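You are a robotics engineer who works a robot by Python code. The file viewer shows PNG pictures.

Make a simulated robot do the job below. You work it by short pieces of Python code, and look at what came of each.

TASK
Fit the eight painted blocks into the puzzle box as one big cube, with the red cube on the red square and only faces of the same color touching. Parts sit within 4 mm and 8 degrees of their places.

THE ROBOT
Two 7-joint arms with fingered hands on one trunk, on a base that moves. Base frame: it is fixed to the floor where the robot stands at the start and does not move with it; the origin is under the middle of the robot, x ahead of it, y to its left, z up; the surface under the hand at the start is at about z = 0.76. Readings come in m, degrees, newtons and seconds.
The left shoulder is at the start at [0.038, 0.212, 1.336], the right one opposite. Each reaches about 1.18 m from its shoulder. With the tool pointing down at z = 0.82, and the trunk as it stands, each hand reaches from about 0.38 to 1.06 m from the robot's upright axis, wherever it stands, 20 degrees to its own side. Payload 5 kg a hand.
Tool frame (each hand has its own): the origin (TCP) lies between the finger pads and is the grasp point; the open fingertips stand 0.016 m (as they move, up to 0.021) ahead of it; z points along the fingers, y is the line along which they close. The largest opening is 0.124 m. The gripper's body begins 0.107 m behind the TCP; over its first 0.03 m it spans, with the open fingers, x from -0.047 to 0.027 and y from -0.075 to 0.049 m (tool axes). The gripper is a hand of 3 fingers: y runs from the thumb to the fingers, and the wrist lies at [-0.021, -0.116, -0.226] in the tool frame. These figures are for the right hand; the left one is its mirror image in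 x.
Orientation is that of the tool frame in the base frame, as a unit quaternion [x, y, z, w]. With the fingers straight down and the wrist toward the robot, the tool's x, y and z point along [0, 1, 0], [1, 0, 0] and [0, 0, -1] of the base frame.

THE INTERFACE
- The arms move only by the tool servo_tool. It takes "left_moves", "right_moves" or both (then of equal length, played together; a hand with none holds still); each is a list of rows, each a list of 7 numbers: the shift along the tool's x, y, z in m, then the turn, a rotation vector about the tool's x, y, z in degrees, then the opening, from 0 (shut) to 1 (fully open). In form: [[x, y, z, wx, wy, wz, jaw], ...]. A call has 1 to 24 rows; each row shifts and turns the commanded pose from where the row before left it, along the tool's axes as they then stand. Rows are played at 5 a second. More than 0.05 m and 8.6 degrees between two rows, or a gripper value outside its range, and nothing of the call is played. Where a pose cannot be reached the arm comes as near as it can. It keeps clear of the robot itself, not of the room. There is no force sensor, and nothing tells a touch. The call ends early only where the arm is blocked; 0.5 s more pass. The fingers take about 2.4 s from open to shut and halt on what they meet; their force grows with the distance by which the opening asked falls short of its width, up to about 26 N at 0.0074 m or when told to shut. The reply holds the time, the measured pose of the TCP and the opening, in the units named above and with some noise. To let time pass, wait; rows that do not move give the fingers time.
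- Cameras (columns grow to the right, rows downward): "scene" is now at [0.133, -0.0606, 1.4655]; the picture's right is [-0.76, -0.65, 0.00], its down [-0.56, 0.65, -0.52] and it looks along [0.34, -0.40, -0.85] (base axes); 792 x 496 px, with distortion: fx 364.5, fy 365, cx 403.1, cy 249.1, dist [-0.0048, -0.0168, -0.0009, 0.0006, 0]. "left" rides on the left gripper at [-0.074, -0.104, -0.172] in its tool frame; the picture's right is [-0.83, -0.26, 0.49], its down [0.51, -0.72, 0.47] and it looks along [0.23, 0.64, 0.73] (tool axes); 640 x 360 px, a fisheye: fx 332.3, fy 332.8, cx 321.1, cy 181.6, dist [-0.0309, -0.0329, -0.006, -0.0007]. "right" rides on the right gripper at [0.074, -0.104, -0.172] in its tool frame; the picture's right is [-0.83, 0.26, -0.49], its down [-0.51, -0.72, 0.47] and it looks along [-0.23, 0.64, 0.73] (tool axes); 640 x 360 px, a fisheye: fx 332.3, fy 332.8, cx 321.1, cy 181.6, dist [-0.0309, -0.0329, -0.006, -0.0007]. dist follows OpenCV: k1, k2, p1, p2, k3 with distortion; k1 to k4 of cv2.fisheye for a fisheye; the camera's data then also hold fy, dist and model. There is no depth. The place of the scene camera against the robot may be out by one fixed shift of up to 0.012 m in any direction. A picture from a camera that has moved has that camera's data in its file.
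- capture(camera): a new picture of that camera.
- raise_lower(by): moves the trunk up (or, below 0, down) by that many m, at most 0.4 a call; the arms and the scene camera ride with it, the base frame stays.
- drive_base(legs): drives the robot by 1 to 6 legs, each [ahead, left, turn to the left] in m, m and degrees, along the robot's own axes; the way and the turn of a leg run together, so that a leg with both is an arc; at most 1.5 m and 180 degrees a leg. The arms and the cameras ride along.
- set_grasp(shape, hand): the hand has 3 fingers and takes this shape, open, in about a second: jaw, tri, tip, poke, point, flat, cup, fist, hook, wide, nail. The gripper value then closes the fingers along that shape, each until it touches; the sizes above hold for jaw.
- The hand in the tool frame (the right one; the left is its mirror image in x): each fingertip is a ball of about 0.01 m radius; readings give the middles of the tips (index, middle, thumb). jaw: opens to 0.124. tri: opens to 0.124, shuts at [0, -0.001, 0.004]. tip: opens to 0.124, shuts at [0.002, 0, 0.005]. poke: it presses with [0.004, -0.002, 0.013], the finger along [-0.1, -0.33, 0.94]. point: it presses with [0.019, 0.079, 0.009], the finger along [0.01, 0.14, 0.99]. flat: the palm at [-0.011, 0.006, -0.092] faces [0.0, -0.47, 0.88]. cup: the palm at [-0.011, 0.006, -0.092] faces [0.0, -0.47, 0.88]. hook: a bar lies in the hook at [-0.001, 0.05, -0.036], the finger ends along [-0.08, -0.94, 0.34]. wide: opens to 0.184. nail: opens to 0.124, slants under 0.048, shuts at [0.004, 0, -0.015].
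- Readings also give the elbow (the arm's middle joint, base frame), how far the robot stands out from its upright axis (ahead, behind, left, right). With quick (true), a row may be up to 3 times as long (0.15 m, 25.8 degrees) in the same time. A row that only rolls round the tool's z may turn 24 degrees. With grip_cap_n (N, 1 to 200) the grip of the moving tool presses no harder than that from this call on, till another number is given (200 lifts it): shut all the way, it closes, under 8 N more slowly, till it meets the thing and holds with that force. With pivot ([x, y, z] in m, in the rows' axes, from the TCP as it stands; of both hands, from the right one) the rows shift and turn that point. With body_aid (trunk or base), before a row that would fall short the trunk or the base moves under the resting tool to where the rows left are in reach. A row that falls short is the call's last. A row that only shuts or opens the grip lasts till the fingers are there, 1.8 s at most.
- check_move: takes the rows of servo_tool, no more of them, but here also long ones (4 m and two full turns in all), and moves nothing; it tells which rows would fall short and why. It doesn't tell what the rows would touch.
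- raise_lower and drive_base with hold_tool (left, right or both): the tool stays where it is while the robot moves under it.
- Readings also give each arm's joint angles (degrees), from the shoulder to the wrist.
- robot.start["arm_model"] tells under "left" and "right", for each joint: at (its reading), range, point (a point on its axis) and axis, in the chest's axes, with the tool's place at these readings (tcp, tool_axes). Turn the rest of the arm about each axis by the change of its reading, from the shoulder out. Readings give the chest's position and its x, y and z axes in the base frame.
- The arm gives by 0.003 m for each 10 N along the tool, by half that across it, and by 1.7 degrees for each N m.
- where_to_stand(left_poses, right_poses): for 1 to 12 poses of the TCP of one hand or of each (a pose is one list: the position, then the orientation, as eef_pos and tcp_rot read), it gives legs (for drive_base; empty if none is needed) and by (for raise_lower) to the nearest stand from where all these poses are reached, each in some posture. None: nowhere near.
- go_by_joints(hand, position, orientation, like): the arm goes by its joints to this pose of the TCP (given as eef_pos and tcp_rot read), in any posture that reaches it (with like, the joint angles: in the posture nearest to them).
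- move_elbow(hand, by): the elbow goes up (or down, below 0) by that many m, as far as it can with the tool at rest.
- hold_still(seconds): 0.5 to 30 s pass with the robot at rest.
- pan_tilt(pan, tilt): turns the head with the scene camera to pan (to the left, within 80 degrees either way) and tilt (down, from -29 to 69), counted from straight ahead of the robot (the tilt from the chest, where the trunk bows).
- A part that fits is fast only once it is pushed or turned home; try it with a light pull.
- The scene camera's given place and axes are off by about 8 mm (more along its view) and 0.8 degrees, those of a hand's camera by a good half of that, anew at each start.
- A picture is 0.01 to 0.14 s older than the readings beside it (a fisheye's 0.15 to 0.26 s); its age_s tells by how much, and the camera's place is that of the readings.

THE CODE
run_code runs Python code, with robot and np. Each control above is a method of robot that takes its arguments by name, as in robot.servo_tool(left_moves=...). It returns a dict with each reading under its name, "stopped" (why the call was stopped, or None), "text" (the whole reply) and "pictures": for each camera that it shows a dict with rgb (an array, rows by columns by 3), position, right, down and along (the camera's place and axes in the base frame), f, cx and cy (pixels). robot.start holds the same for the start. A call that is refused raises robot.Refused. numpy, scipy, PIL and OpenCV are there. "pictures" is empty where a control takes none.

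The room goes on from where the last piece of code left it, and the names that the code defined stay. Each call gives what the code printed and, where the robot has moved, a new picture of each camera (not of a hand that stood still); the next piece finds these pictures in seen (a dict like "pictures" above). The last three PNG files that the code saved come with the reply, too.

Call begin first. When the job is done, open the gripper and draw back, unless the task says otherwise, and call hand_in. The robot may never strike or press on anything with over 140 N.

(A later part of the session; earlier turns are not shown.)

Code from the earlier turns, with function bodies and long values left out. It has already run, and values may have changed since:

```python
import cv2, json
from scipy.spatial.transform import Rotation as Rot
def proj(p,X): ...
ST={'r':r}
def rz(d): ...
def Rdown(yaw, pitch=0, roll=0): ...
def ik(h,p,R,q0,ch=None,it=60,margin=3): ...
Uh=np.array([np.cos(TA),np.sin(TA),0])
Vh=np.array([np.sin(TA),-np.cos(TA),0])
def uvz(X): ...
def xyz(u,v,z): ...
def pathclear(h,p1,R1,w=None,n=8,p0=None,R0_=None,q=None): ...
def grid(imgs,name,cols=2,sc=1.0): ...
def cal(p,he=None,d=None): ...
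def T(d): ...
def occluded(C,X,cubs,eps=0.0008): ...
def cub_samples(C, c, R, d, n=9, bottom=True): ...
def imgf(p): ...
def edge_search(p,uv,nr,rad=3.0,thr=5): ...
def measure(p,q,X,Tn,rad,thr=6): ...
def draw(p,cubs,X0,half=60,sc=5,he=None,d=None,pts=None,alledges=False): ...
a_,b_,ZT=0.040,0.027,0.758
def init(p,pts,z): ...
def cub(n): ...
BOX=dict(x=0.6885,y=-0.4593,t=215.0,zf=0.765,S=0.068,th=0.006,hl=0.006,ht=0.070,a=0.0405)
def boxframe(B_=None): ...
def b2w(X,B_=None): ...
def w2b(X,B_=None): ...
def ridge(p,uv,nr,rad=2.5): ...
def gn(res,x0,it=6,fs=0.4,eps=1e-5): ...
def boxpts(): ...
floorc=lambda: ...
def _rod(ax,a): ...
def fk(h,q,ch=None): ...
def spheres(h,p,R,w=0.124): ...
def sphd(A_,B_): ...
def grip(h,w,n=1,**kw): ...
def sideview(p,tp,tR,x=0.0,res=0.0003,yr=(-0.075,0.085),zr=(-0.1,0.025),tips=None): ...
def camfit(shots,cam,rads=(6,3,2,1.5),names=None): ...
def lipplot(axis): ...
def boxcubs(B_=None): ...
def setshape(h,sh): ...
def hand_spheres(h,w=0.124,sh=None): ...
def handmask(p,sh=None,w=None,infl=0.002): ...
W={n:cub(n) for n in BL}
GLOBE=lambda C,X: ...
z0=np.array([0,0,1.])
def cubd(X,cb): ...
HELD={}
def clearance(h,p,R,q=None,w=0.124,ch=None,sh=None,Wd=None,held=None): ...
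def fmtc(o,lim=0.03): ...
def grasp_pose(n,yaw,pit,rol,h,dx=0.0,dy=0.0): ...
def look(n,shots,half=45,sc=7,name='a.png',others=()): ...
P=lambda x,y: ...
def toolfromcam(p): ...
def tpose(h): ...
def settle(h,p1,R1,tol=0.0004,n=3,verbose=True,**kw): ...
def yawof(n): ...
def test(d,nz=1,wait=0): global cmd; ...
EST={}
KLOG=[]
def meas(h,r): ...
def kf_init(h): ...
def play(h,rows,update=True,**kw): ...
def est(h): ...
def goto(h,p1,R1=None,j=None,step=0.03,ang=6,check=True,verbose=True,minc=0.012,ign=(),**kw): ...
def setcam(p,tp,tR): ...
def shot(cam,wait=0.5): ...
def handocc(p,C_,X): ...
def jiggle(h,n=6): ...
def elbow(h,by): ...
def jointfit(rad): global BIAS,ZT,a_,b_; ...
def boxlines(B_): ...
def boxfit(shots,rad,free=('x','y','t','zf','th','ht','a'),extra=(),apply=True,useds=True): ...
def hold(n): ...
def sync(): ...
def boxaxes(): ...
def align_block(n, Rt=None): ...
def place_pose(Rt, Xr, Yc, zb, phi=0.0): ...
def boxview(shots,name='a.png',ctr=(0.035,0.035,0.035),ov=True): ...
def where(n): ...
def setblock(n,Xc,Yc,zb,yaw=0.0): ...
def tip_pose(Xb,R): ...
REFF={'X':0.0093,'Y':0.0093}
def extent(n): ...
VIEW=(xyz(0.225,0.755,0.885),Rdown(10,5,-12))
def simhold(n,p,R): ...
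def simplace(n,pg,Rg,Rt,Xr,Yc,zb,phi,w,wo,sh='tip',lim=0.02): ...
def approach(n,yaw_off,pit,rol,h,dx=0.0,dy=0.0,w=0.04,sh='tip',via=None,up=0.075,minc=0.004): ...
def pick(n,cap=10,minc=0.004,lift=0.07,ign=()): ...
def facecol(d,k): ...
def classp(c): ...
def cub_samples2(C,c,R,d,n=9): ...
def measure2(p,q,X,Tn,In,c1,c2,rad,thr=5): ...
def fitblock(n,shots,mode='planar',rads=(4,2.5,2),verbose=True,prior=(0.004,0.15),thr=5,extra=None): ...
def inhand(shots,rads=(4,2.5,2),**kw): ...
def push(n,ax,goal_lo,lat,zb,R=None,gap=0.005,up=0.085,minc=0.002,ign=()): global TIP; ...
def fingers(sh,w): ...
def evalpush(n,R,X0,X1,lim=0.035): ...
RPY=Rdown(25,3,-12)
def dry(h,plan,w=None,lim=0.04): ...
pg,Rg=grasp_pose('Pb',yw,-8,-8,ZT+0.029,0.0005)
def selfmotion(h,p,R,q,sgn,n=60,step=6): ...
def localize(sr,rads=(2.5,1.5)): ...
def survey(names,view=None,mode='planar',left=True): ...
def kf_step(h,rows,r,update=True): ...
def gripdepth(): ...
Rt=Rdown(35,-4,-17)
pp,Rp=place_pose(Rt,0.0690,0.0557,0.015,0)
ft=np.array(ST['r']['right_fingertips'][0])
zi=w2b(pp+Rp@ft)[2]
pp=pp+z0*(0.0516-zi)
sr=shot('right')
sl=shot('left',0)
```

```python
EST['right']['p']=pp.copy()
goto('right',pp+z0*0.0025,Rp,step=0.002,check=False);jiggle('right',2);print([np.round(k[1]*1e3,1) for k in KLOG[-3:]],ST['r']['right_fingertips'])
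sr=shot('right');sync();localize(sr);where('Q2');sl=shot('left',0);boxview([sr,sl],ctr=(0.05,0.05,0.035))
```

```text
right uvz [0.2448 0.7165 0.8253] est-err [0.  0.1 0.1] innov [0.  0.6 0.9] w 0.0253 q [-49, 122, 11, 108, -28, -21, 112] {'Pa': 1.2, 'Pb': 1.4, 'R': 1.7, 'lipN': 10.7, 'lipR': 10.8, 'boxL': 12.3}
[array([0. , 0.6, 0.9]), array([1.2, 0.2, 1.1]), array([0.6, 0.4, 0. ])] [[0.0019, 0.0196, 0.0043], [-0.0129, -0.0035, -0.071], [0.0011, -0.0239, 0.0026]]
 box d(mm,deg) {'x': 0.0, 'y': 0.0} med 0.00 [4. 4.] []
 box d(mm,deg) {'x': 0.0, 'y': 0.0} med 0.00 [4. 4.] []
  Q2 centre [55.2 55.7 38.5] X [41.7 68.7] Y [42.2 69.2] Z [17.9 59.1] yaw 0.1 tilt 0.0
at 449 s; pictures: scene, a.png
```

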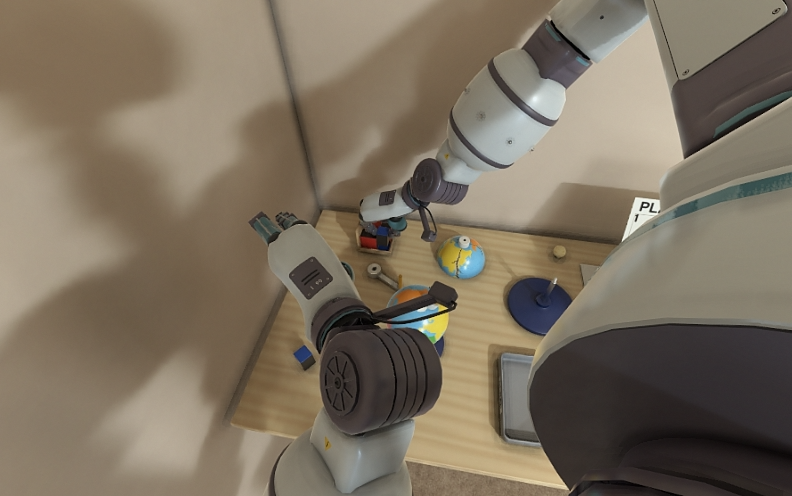

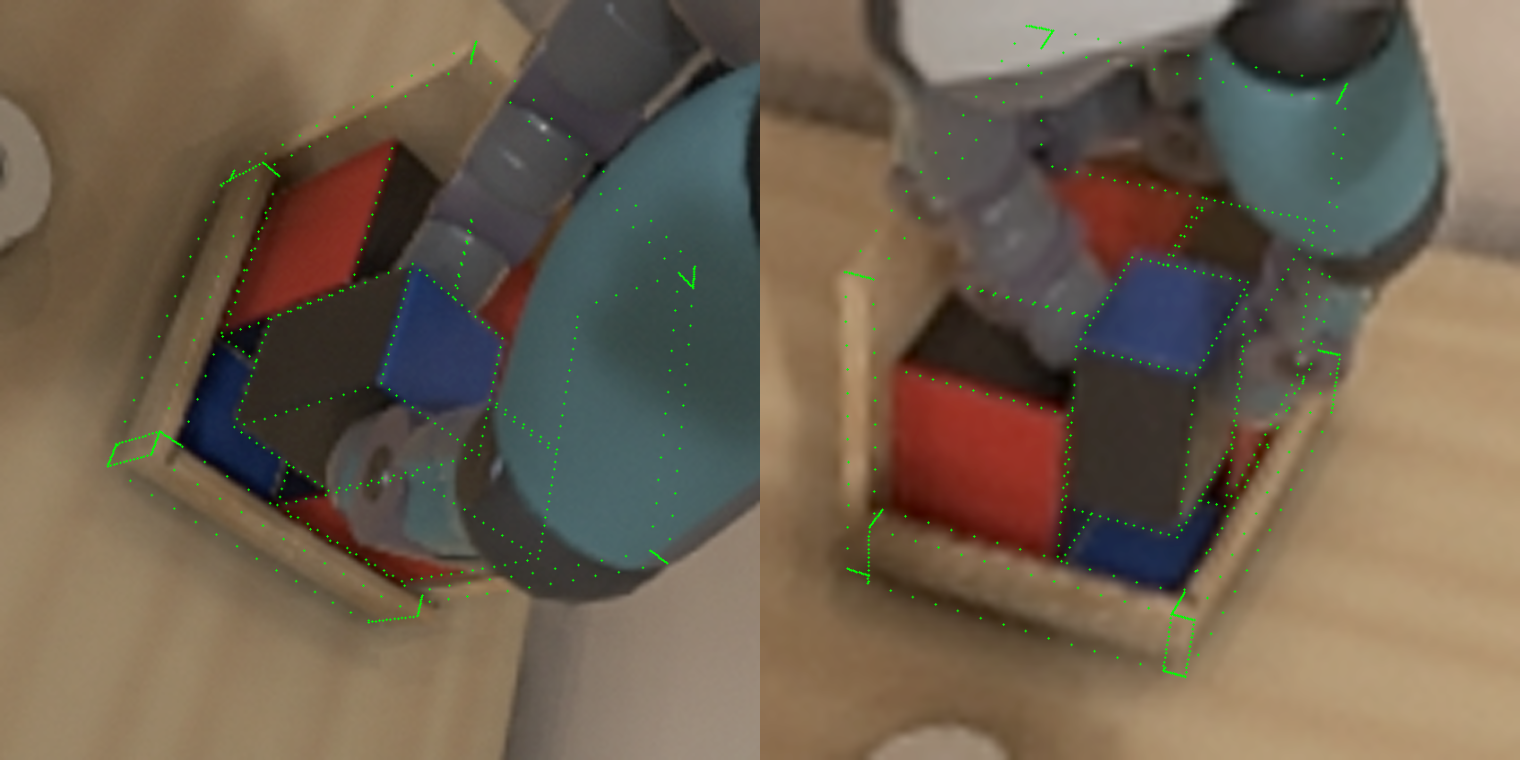

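```python
pp,Rp=est('right')
r=grip('right',0.033,3);HELD.pop('right');print(r['right_width']);setblock('Q2',0.0553,0.0555,0)
sr=shot('right');sl=shot('left',0);boxview([sr,sl],ctr=(0.05,0.05,0.035),name='b.png')
goto('right',pp+z0*0.06,Rp,step=0.008,minc=-0.001,verbose=False)
sh=survey(['Q2','Pb','Pa','R'])
```

```text
0.033
 box d(mm,deg) {'x': -0.62, 'y': 0.57} med 0.12 [0.14 0.15] [0 0 1 1]
 box d(mm,deg) {'x': 0.07, 'y': 0.05} med 0.15 [0.14 0.15] [0 0 1 1]
 fit Q2 n [84] med 0.36 shift mm [-0.7  0.   0. ] rot [0.  0.  0.6] sd [0.08 0.07 0.33]
  Q2 centre [55.9 55.9 20.6] X [42.3 69.5] Y [42.3 69.5] Z [ 0.  41.2] yaw 0.6 tilt 0.0
 fit Pb n [57] med 0.19 shift mm [ 0.9 -0.3  0. ] rot [ 0.   0.  -1.3] sd [0.1  0.08 0.28]
  Pb centre [19.5 54.2 20.6] X [-1.4 40.3] Y [40.3 68.1] Z [ 0.  41.2] yaw -1.3 tilt 0.0
 fit Pa n [55] med 0.29 shift mm [ 0.7 -0.7  0. ] rot [ 0.   0.  -0.9] sd [0.1  0.11 0.28]
  Pa centre [55.1 19.5 20.6] X [41.4 68.9] Y [-1.3 40.3] Z [ 0.  41.2] yaw -0.9 tilt 0.0
 fit R n [46] med 0.21 shift mm [ 0.8 -0.4  0. ] rot [ 0.   0.  -0.3] sd [0.09 0.1  0.39]
  R centre [19.8 19.7 20.6] X [-0.9 40.5] Y [-1.  40.4] Z [ 0.  41.2] yaw -0.3 tilt 0.0
at 458 s; pictures: scene, right, b.png, a.png
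```

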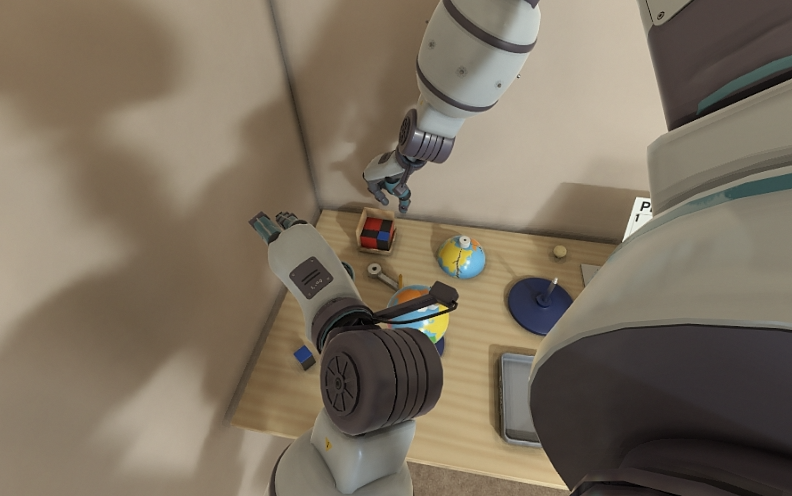

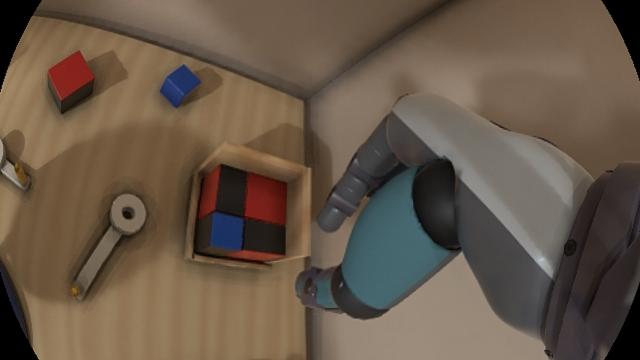

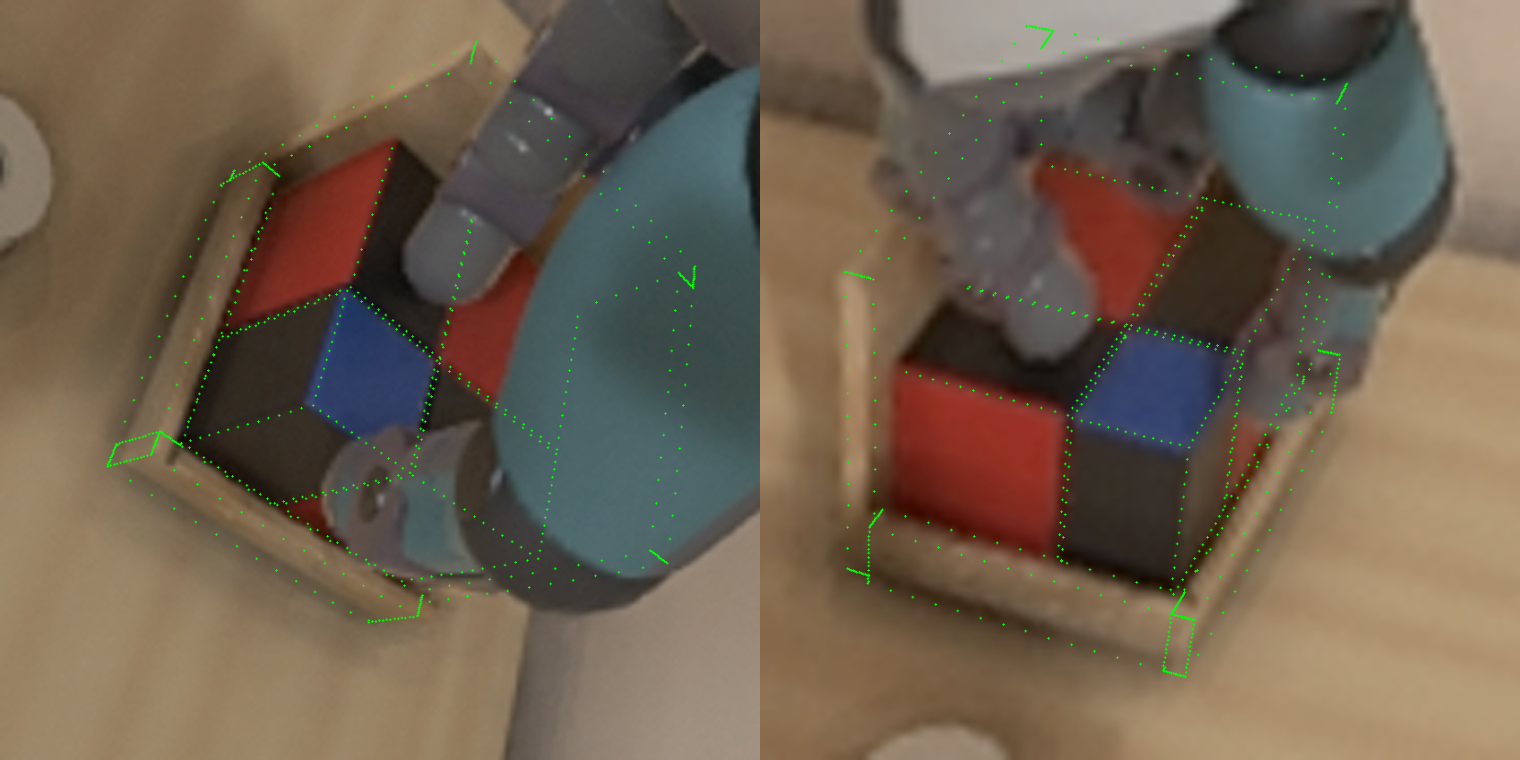

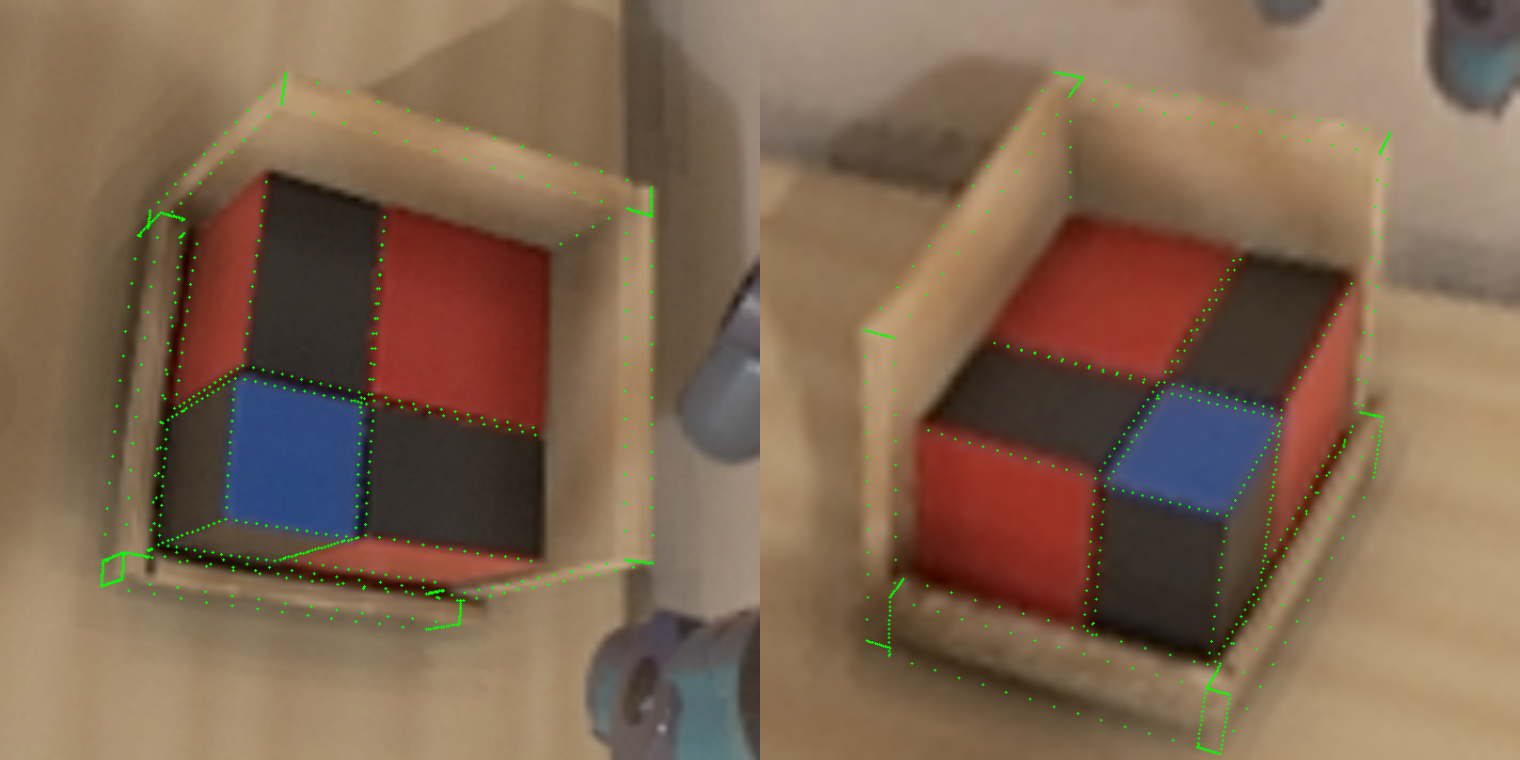

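```python
V3=[sh[0]]
for p1,R1 in[(xyz(0.25,0.76,0.895),Rdown(40,5,-32)),(xyz(0.21,0.715,0.885),Rdown(-50,12,5))]:
    goto('right',p1,R1,step=0.02,ang=4);jiggle('right',6);V3.append(shot('right'))
def stackfit(views,names,rads=(3,2,1.5),freez=None):
    # joint fit of blocks (x,y,yaw, common dz per layer), box walls and per-view camera shifts
    lay={n:int(w2b(W[n][0])[2]>0.04) for n in names};W0={n:W[n] for n in names};B0=dict(BOX);nv=len(views);nb=len(names)
    x=np.zeros(6+3*nb+3*nv)
    def un(x):
        B2=dict(B0,x=B0['x']+x[0],y=B0['y']+x[1],t=B0['t']+np.degrees(x[2]),ht=B0['ht']+x[3])
        Wn={n:(W0[n][0]+[x[6+3*i],x[7+3*i],x[4]+x[5]*lay[n]],_rod(z0,x[8+3*i])@W0[n][1],W0[n][2]) for i,n in enumerate(names)}
        return B2,Wn,[np.r_[x[6+3*nb+3*j:9+3*nb+3*j],0,0,0] for j in range(nv)]
    for rad in rads:
        B2,Wn,ds=un(x);allc=list(Wn.values())+boxcubs(B2);E=[];EB=[]
        for j,p in enumerate(views):
            q=cal(p,d=ds[j]);C_=q['position']
            for n,(c,R,d) in Wn.items():
                U,ax,inw,c1,c2=cub_samples2(C_,c,R,d,9);X=c+(U*d/2)@R.T
                uv,nr,ok=measure2(p,q,X,R.T[ax],inw@R.T,c1,c2,rad,5);ok&=~occluded(C_,X,allc)&~handocc(p,C_,X)&(w2b(X)[:,2]>0.009)
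                if ok.sum()>3: E.append((j,n,U[ok],uv[ok],nr[ok]))
            ts=np.linspace(0.1,0.9,11)[:,None]
            for k,(l0,l1) in enumerate(boxlines(B2)):
                if k<2: continue
                X=b2w(l0+(l1-l0)*ts,B2);tn=X[-1]-X[0];tn/=np.linalg.norm(tn);uv,nr,ok=measure(p,q,X,np.tile(tn,(len(X),1)),rad,4);ok&=~handocc(p,C_,X)
                if ok.sum()>3: EB.append((j,k,ts[ok],uv[ok],nr[ok]))
        def res(x):
            B2,Wn,ds=un(x);Q=[cal(p,d=d) for p,d in zip(views,ds)];L=boxlines(B2)
            o=[((proj(Q[j],Wn[n][0]+(U*Wn[n][2]/2)@Wn[n][1].T)-uv)*nr).sum(1) for j,n,U,uv,nr in E]
            o+=[((proj(Q[j],b2w(L[k][0]+(L[k][1]-L[k][0])*t,B2))-uv)*nr).sum(1) for j,k,t,uv,nr in EB]
            return np.concatenate(o+[x[:2]/0.003*0.3,x[2:3]/0.02*0.3,x[3:6]/0.003*0.3,x[6:6+3*nb]/0.02*0.3]+[x[6+3*nb:]/0.0005*0.3]*3)
        o=gn(res,x,3);x=o.x
    B2,Wn,ds=un(x);print('med %.2f'%np.median(np.abs(o.fun)),'box d',np.round(x[:2]*1e3,2),np.round(np.degrees(x[2]),2),'dht',round(x[3]*1e3,2),'dz',np.round(x[4:6]*1e3,2),'sd',np.round(o.sd[3:6]*1e3,2),'views',[np.round(d[:3]*1e3,1).tolist() for d in ds])
    BOX.update({k:B2[k] for k in('x','y','t')});W.update(Wn)
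    for p,d in zip(views,ds): p['d']=d
    for n in names: where(n)
    return x
xx=stackfit(V3,['R','Pa','Pb','Q2'])
grid([cv2.resize(draw(p,boxcubs()+[W[n] for n in('R','Pa','Pb','Q2')],b2w([0.035,0.035,0.035]),85,5,d=p['d']),(600,600)) for p in V3],'a.png',3)
```

```text
right uvz [0.2495 0.7599 0.8953] est-err [-0.4 -0.2  0.3] innov [-1.2 -0.6  0.7] w 0.033 q [-38, 134, -1, 112, -15, -27, 96] {}
right uvz [0.2103 0.714  0.8849] est-err [-0.3  1.  -0.1] innov [-0.1  0.3 -0.5] w 0.033 q [-38, 128, 8, 114, 52, -40, 129] {}
med 0.23 box d [-0.13 -0.54] -0.48 dht 0.59 dz [1.95 0.  ] sd [0.41 0.36 4.  ] views [[-0.1, -0.2, 0.5], [0.8, 0.4, -0.1], [-0.6, -0.2, -0.4]]
  R centre [20.2 20.6 22.5] X [-0.4 40.9] Y [-0.1 41.3] Z [ 1.9 43.1] yaw 0.2 tilt 0.0
  Pa centre [55.3 20.2 22.5] X [41.7 68.9] Y [-0.5 40.9] Z [ 1.9 43.1] yaw 0.4 tilt 0.0
  Pb centre [20.3 54.9 22.5] X [-0.6 41.1] Y [41.1 68.7] Z [ 1.9 43.1] yaw -1.0 tilt 0.0
  Q2 centre [56.5 56.2 22.5] X [42.9 70.1] Y [42.6 69.9] Z [ 1.9 43.1] yaw 0.8 tilt 0.0
at 473 s; pictures: scene, right, a.png
```

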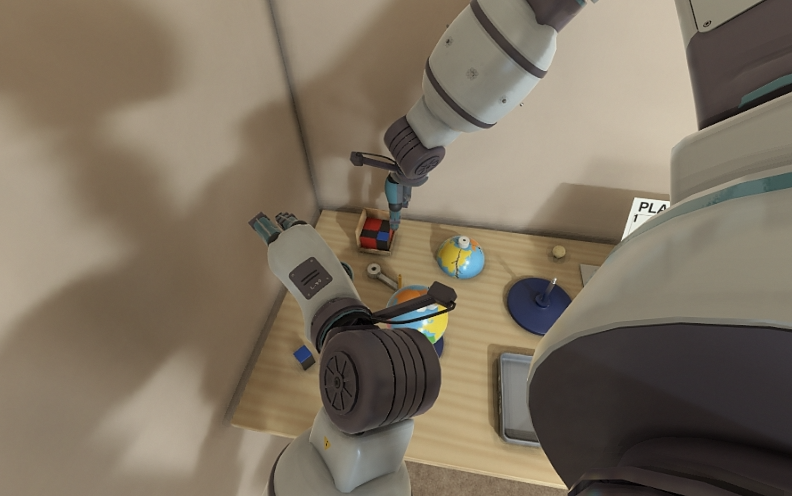

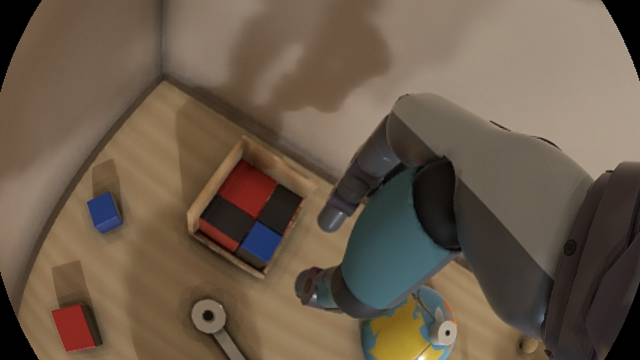

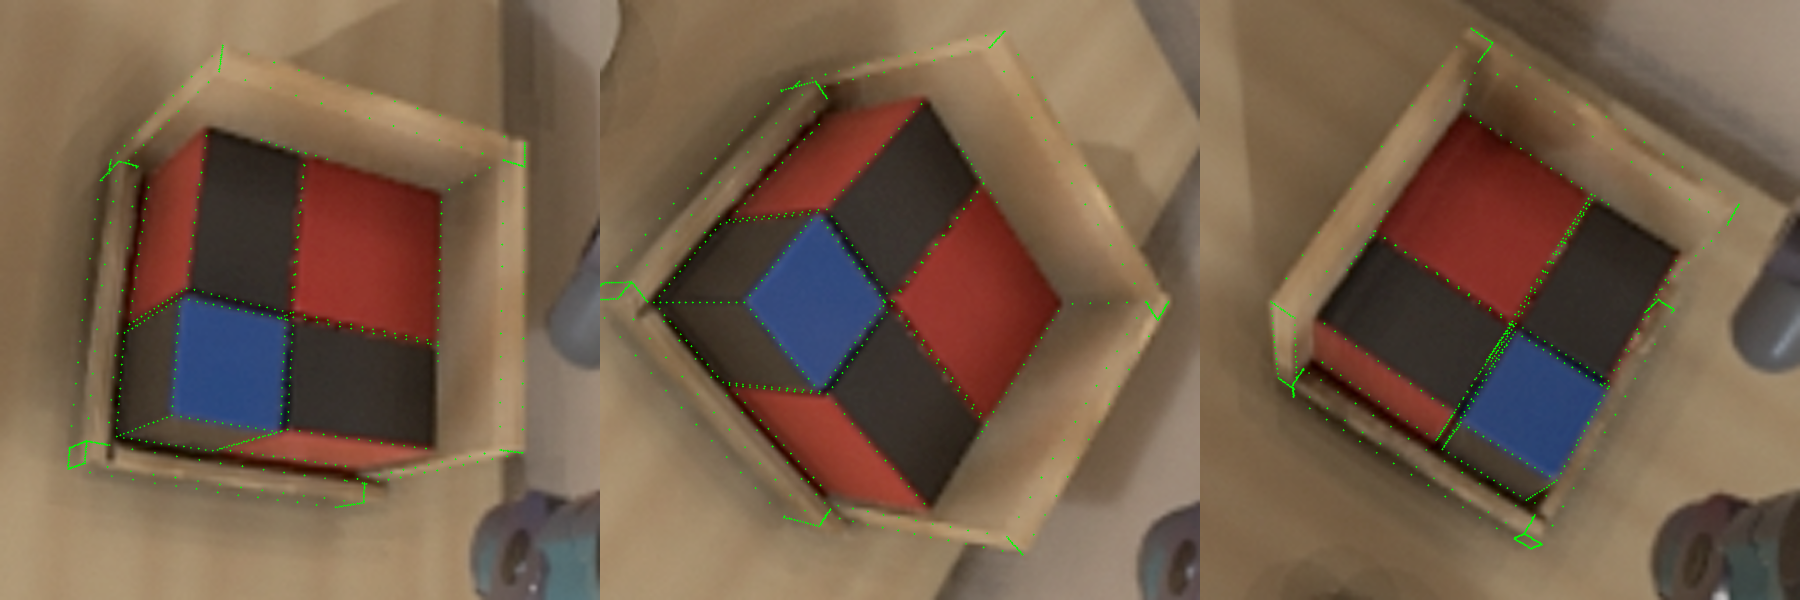

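```python
ZL=0.0431
goto('right',xyz(0.19,0.72,0.90),Rdown(15,0,-12),step=0.02,ang=5,verbose=False)
r=setshape('right','point');r=play('right',[[0,0,0,0,0,0,1.0]]*10);print(r['right_fingertips'][0])
REFF.update(X=0.0095,Y=0.0095)
push('Q2','Y',0.0403,0.0563,0.022,R=RPY,gap=0.005,minc=0.001,ign=('Pa','Pb'))
push('Q2','X',0.0403,0.055,0.022,R=RPY,gap=0.006,minc=0.001,ign=('Pa','Pb'))
push('Pa','X',0.0403,0.022,0.022,R=RPY,gap=0.006,minc=0.001,ign=('Q2',))
def survey(names,view=None,left=True):
    goto('right',*(view or VIEW),step=0.02,ang=4,verbose=False);jiggle('right',6)
    sr=shot('right');sh=[sr]+([shot('left',0)] if left else []);localize(sr)
    for n in names: fitblock(n,[sr],'planar',verbose=False);where(n)
    boxview(sh);return sh
sh=survey(['Q2','Pb','Pa','R'])
```

```text
[0.0189, 0.0781, 0.0]
right uvz [0.1649 0.6997 0.7977] est-err [ 0.1 -0.   0.1] innov [ 0.6 -0.1  0.3] w 0.0 q [-46, 117, 7, 112, -7, -21, 94] {'Q2': -1.8, 'lipN': 5.2, 'Pb': 8.9, 'lipR': 13.0}
  tip [0.0189 0.0781 0.    ] [0.0189 0.0781 0.    ] [0.0189, 0.0781, 0.0]
right uvz [0.1441 0.721  0.7978] est-err [-0.1  0.   0.2] innov [-0.5  0.1  0.8] w 0.0 q [-43, 114, 4, 110, -8, -17, 94] {'Q2': -2.0, 'lipR': 5.3, 'Pa': 7.8, 'lipN': 14.2}
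  tip [0.0189 0.0781 0.    ] [0.0189 0.0781 0.    ] [0.0192, 0.0768, 0.0001]
right uvz [0.1436 0.7533 0.7978] est-err [-0.   0.1 -0. ] innov [-0.2  0.8 -0. ] w 0.0001 q [-44, 114, 6, 106, -7, -13, 93] {'Pa': -0.7, 'lipR': 5.4, 'Q2': 10.5, 'boxF': 14.5}
  tip [0.0184 0.0784 0.0003] [0.0184 0.0784 0.0003] [0.0181, 0.077, 0.0]
 box d(mm,deg) {'x': np.float64(0.73), 'y': np.float64(0.68)} med 0.20 [0.16 0.18] [0 0 1 1]
 box d(mm,deg) {'x': -0.01, 'y': -0.01} med 0.21 [0.16 0.17] [0 0 1 1]
  Q2 centre [55.3 56.  22.5] X [41.7 68.8] Y [42.5 69.6] Z [ 1.9 43.1] yaw 0.4 tilt 0.0
  Pb centre [20.  55.  22.5] X [-0.7 40.8] Y [41.3 68.7] Z [ 1.9 43.1] yaw -0.7 tilt 0.0
  Pa centre [55.1 20.8 22.5] X [41.1 69. ] Y [-0.1 41.7] Z [ 1.9 43.1] yaw -1.3 tilt 0.0
  R centre [20.8 20.8 22.5] X [-0.2 41.8] Y [-0.2 41.8] Z [ 1.9 43.1] yaw -1.2 tilt 0.0
at 513 s; pictures: scene, right, a.png
```

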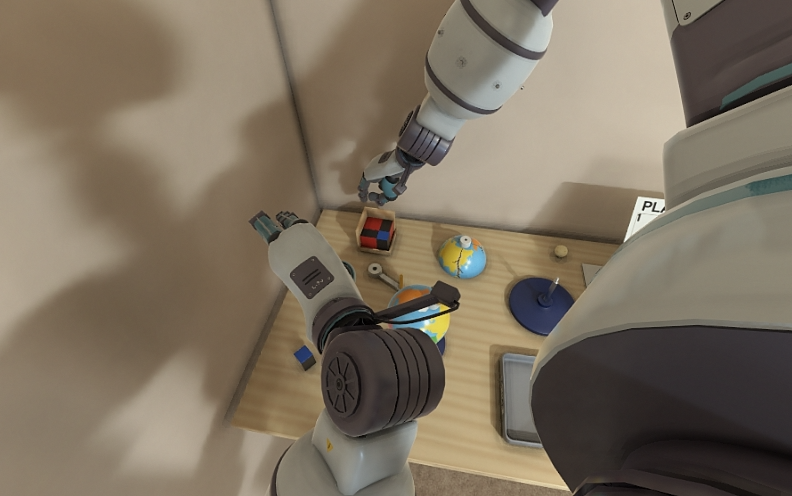

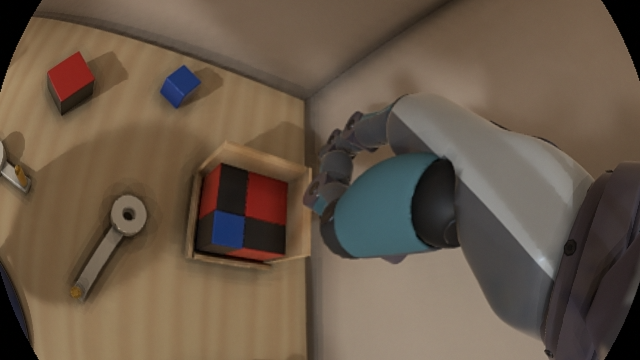

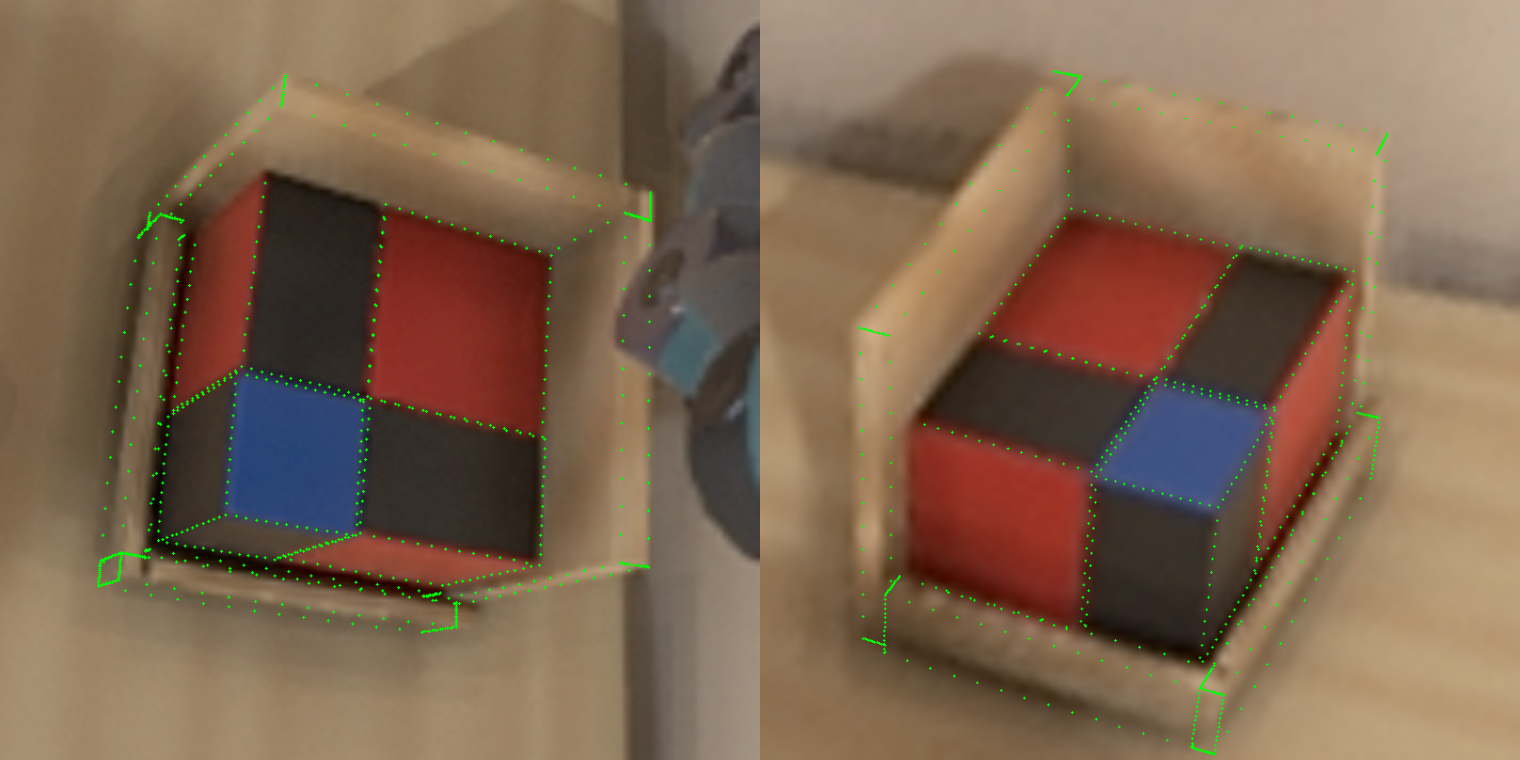

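```python
def localize(sr,rads=(2.5,1.5),free=('x','y','t')):
    old=dict(BOX);ins=[k for k,v in W.items() if np.linalg.norm(w2b(v[0])[:2]-0.035)<0.07]
    for rad in rads: boxfit([sr],rad,free,extra=[W[k] for k in ins])
    for k in ins:
        if not(HELD.get('right') and HELD['right'][0]==k): W[k]=(b2w(w2b(W[k][0],old)),rz(BOX['t']-old['t'])@W[k][1],W[k][2])
xx=stackfit([sh[0]],['R','Pa','Pb','Q2'],rads=(2,1.5));print(BOX)
for n in('R','Pa','Pb','Q2'): c,Rb,d=W[n];W[n]=(c*[1,1,0]+z0*(BOX['zf']+ZL-a_/2),Rb,d)
LV=est('left');LUP=(LV[0]+z0*0.26,LV[1])
dry('left',[LUP],lim=0.12)
qr=ST['r']['right_joint angles'];print(yawof('F'),yawof('Q1'),yawof('B'))
for n,offs,h,w in(('F',(90,180),0.018,0.055),('Q1',(0,90),0.025,0.042),('B',(0,90,180),0.018,0.04)):
  for off in offs:
    for pit,rol in((0,0),(0,-15),(0,20),(-12,-15)):
        p,R=grasp_pose(n,yawof(n)+off,pit,rol,ZT+h);o,q,e=pathclear('right',p+z0*0.1,R,n=8,w=w);q,e=ik('right',p,R,q);o=clearance('right',p,R,q,w,sh='tip');o.pop('otherhand');o.pop(n)
        print(n,off,pit,rol,np.round(q),round(e,4),fmtc(o,0.04))
```

```text
med 0.18 box d [-0.09 -0.09] -0.1 dht -0.05 dz [1.31 0.  ] sd [2.91 0.61 4.  ] views [[0.0, 0.0, -0.0]]
  R centre [21.2 21.6 23.8] X [ 0.3 42.2] Y [ 0.6 42.5] Z [ 3.3 44.4] yaw -0.9 tilt 0.0
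  Pa centre [55.3 21.8 23.8] X [41.5 69.2] Y [ 0.9 42.6] Z [ 3.3 44.4] yaw -1.2 tilt 0.0
  Pb centre [20.7 55.5 23.8] X [-0.1 41.5] Y [41.7 69.4] Z [ 3.3 44.4] yaw -1.1 tilt 0.0
  Q2 centre [55.6 56.5 23.8] X [42.  69.2] Y [42.9 70.1] Z [ 3.3 44.4] yaw 0.5 tilt 0.0
{'x': np.float64(0.6893202305032325), 'y': np.float64(-0.4600313507869445), 't': np.float64(214.14437573395244), 'zf': 0.7676, 'S': 0.0706, 'th': 0.0064985296488157505, 'hl': 0.008, 'ht': 0.07056248571992732, 'a': 0.042225081246043815}
   [0.2763 0.422  1.3352] [  54.  -20.  -53.  138.  -38. -112.   34.] 0.0211 {'wallL': 117.5}
every row is in reach
-94.77299816025835 -1.1090194249898087 -86.81468884209987
F 90 0 0 [-63. 142.  27. 115.  15. -49. 129.] 0.0 {'table': 8.6}
F 90 0 -15 [-63. 144.  30. 116.  26. -60. 114.] 0.0255 {'table': 8.4, 'wallL': 39.9}
F 90 0 20 [-63. 136.  23. 112. -13. -34. 158.] 0.0 {'table': 9.0, 'globe': 30.4}
F 90 -12 -15 [-63. 144.  27. 120.  13. -67. 126.] 0.043 {'table': 1.4}
F 180 0 0 [-63. 140.  27.  94.  -1.  23.  66.] 0.0001 {'table': 8.6}
F 180 0 -15 [-63. 134.  28. 103.  23.   7.  29.] 0.0001 {'table': 8.4, 'globe': 38.9}
F 180 0 20 [-63. 144.  25.  86.  -2.  41.  80.] 0.0316 {'table': 9.0, 'wallL': 26.6}
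F 180 -12 -15 [-63. 136.  21.  99.  54.  26.   2.] 0.0001 {'table': 1.4, 'globe': 33.7}
Q1 0 0 0 [-63. 144.  30. 129.  14. -58. 130.] 0.045 {'table': 15.2, 'hubL': 23.1, 'armhubL': 35.8}
Q1 0 0 -15 [-63. 144.  34. 130.  25. -66. 117.] 0.0782 {'table': 15.0, 'hubL': 23.2, 'armhubL': 35.8}
Q1 0 0 20 [-63. 144.  22. 126. -10. -48. 158.] 0.0193 {'table': 15.6, 'hubL': 22.3, 'globe': 27.3, 'armhubL': 35.4, 'knob': 35.7}
Q1 0 -12 -15 [-63. 144.  30. 133.  12. -72. 124.] 0.0976 {'table': 9.5, 'hubL': 19.0, 'armhubL': 32.1}
Q1 90 0 0 [-63. 144.  29. 111. -13.   6.  79.] 0.0 {'table': 15.2}
Q1 90 0 -15 [-63. 142.  27. 119. -29. -12.  84.] 0.0001 {'table': 15.0, 'globe': 29.4}
Q1 90 0 20 [-63. 144.  30. 104. -14.  27.  92.] 0.031 {'table': 15.6}
Q1 90 -12 -15 [-63. 142.  20. 116. -86. -23. 140.] 0.0 {'globe': -10.4, 'table': 9.5, 'knob': 20.9}
B 0 0 0 [-63. 144.  36.  97.  71. -68. 155.] 0.06 {'wallL': -74.7, 'table': 8.2, 'boxL': 34.9}
B 0 0 -15 [-63. 144.  38.  93.  82. -72. 139.] 0.0845 {'wallL': -112.8, 'table': 7.9}
B 0 0 20 [-63. 144.  34. 100.  59. -64. 169.] 0.0599 {'wallL': -17.1, 'table': 8.6, 'boxL': 20.5, 'Pb': 36.1}
B 0 -12 -15 [-63. 144.  39.  96.  76. -80. 145.] 0.1153 {'wallL': -128.8, 'table': 2.7}
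B 90 0 0 [-62. 139.  26. 100.  15. -28. 118.] 0.0 {'table': 8.2, 'wallL': 19.1}
B 90 0 -15 [-63. 144.  27. 102.  24. -44. 105.] 0.0003 {'wallL': 7.9, 'table': 7.9}
B 90 0 20 [-63. 134.  25.  95. -31. -12. 169.] 0.0085 {'table': 8.6, 'wallL': 27.8, 'boxL': 31.0}
B 90 -12 -15 [-63. 144.  23. 106.   5. -53. 124.] 0.0103 {'table': 2.7, 'wallL': 21.5}
B 180 0 0 [-63. 144.  22.  77.   5.  41.  55.] 0.0246 {'wallB': -0.6, 'table': 8.2, 'wallL': 24.1}
B 180 0 -15 [-63. 142.  21.  82.  22.  31.  30.] 0.0 {'table': 7.9, 'boxL': 26.5, 'wallB': 31.2, 'wallL': 39.7}
B 180 0 20 [-63. 144.  25.  74.  -5.  52.  75.] 0.0759 {'wallB': -41.4, 'wallL': -21.2, 'table': 8.6}
B 180 -12 -15 [-63. 144.  14.  79.  41.  45.  17.] 0.0161 {'wallB': -6.9, 'table': 2.7, 'boxL': 15.0, 'Pb': 32.6}
at 513 s; pictures: scene
```

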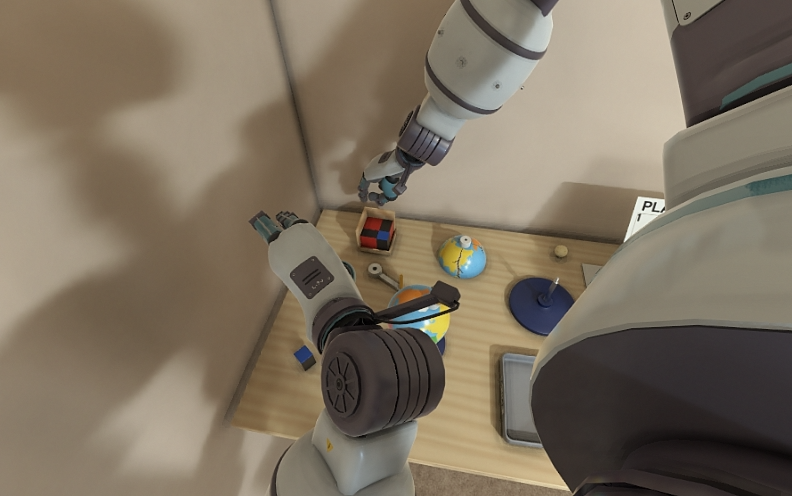

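```python
LUP=(LV[0]+z0*0.25+Vh*0.0-Uh*0.0,Rdown(8,-46,-19))
dry('left',[LUP],lim=0.12)
goto('left',*LUP,step=0.025,ang=4)
print(uvz(ST['r']['left_elbow']))
goto('right',xyz(0.27,0.68,0.91),Rdown(5,0,-5),verbose=False)
setshape('right','tip');grip('right',0.056,2)
pg,Rg=grasp_pose('F',yawof('F')+90,0,0,ZT+0.018)
dry('right',[(pg+z0*0.09,Rg),(pg,Rg)],lim=0.1)
```

```text
[0.2763 0.422  1.3252] [  48.  -20.  -58.  139.  -47. -103.   30.] 0.0 {'wallL': 118.2}
every row is in reach
STOPPED stopped in row 8 (left hand): the arm was blocked; the commanded pose is now the measured one clock: 514.7
left_eef_pos: [0.4651, -0.1887, 1.2156]
left_tcp_rot: [0.65, 0.658, 0.158, 0.345]
left_width: 0.124
left_shape: jaw
left_fingertips: [[-0.009, 0.0714, 0.0034], [0.0155, 0.0718, 0.0047], [-0.0003, -0.0726, 0.0022]]
left_joint angles: [56.5, -2.2, -69.7, 138.9, -36.9, -111.8, 57.0]
left_elbow: [0.353, 0.1595, 0.9779]
right_eef_pos: [0.6159, -0.4903, 0.8823]
right_tcp_rot: [0.636, 0.764, -0.101, 0.051]
right_width: 0.0003
right_shape: point
right_fingertips: [[0.0194, 0.0779, 0.0005], [-0.0138, -0.0086, -0.0679], [0.023, 0.0376, -0.0328]]
right_joint angles: [-36.6, 133.6, -0.4, 109.2, 15.1, -20.4, 103.6]
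right_elbow: [0.3252, -0.5572, 1.5079]
left joints allow a turn about the tool's z of: [30.0, -40.0]
trunk travel left (down, up): [-0.519, 0.044]
robot x, y, heading: [-0.0004, -0.0002, 0.0]
stands out: [0.703, 0.26, 0.281, 0.65]
chest position: [0.0172, -0.0014, 1.3415]
chest axes: [[0.9605, 0.0011, -0.2784], [-0.0009, 1.0, 0.001], [0.2784, -0.0007, 0.9605]]
head pan, tilt: [-44.9, 50.1]
stopped in row 8 (left hand): the arm was blocked; the commanded pose is now the measured one
Traceback (most recent call last):
  File "code92", line 4, in <module>
    goto('left',*LUP,step=0.025,ang=4)
    ~~~~^^^^^^^^^^^^^^^^^^^^^^^^^^^^^^
  File "code44", line 39, in goto
    n0=len(KLOG);r=play(h,rows,**kw);p,R=est(h)
                   ~~~~^^^^^^^^^^^^^
  File "code44", line 23, in play
    if r['stopped']: print('STOPPED',r['stopped'],r['text']);kf_init(h);JAW[h]=rows[-1][6];raise RuntimeError('stopped')
                                                                                           ^^^^^^^^^^^^^^^^^^^^^^^^^^^^^
RuntimeError: stopped
at 515 s; pictures: scene, left
```

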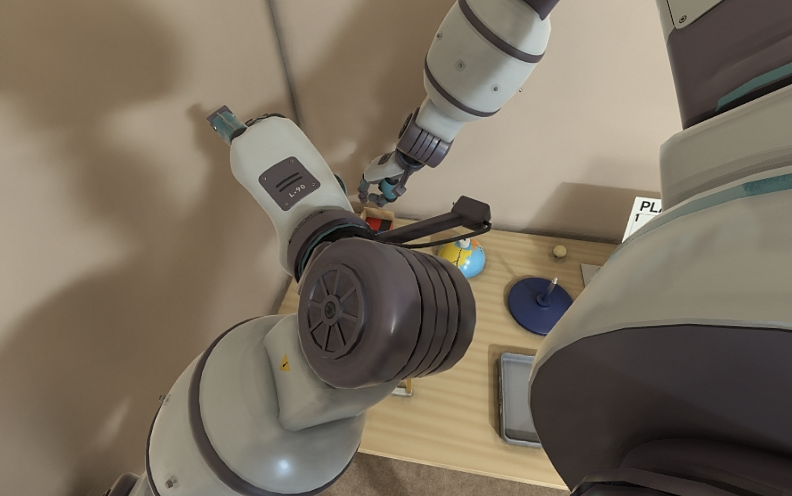

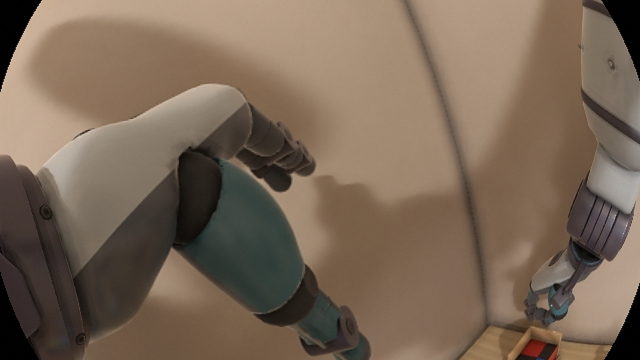

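```python
import inspect
r=robot.capture(camera='scene')
for k,v in r.items():
    if k not in('pictures','text'): print(k,v)
from PIL import Image
Image.fromarray(r['pictures']['scene']['rgb']).resize((1584,992),Image.LANCZOS).save('s.png')
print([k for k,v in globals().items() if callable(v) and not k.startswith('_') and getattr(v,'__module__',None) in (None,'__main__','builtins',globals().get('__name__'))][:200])
```

```text
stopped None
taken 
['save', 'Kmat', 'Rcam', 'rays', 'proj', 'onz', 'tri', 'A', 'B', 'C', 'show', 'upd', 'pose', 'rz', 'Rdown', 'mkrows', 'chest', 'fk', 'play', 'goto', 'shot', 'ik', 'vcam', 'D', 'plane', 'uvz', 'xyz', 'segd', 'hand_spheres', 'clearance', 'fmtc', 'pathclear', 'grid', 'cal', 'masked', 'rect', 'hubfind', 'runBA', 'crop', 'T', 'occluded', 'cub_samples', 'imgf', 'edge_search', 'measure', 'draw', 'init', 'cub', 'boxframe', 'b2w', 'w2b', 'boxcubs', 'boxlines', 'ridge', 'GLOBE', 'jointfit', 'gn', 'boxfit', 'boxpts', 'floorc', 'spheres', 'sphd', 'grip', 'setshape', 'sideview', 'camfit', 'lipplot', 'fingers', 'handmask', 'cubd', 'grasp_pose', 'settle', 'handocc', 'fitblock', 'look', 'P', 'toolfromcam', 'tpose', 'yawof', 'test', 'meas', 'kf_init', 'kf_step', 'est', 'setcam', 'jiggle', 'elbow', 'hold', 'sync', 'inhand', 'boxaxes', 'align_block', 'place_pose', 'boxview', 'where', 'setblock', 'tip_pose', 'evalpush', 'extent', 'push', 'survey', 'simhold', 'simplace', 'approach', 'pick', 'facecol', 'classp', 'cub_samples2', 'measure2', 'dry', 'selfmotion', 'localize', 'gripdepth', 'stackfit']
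at 515 s; pictures: s.png
```

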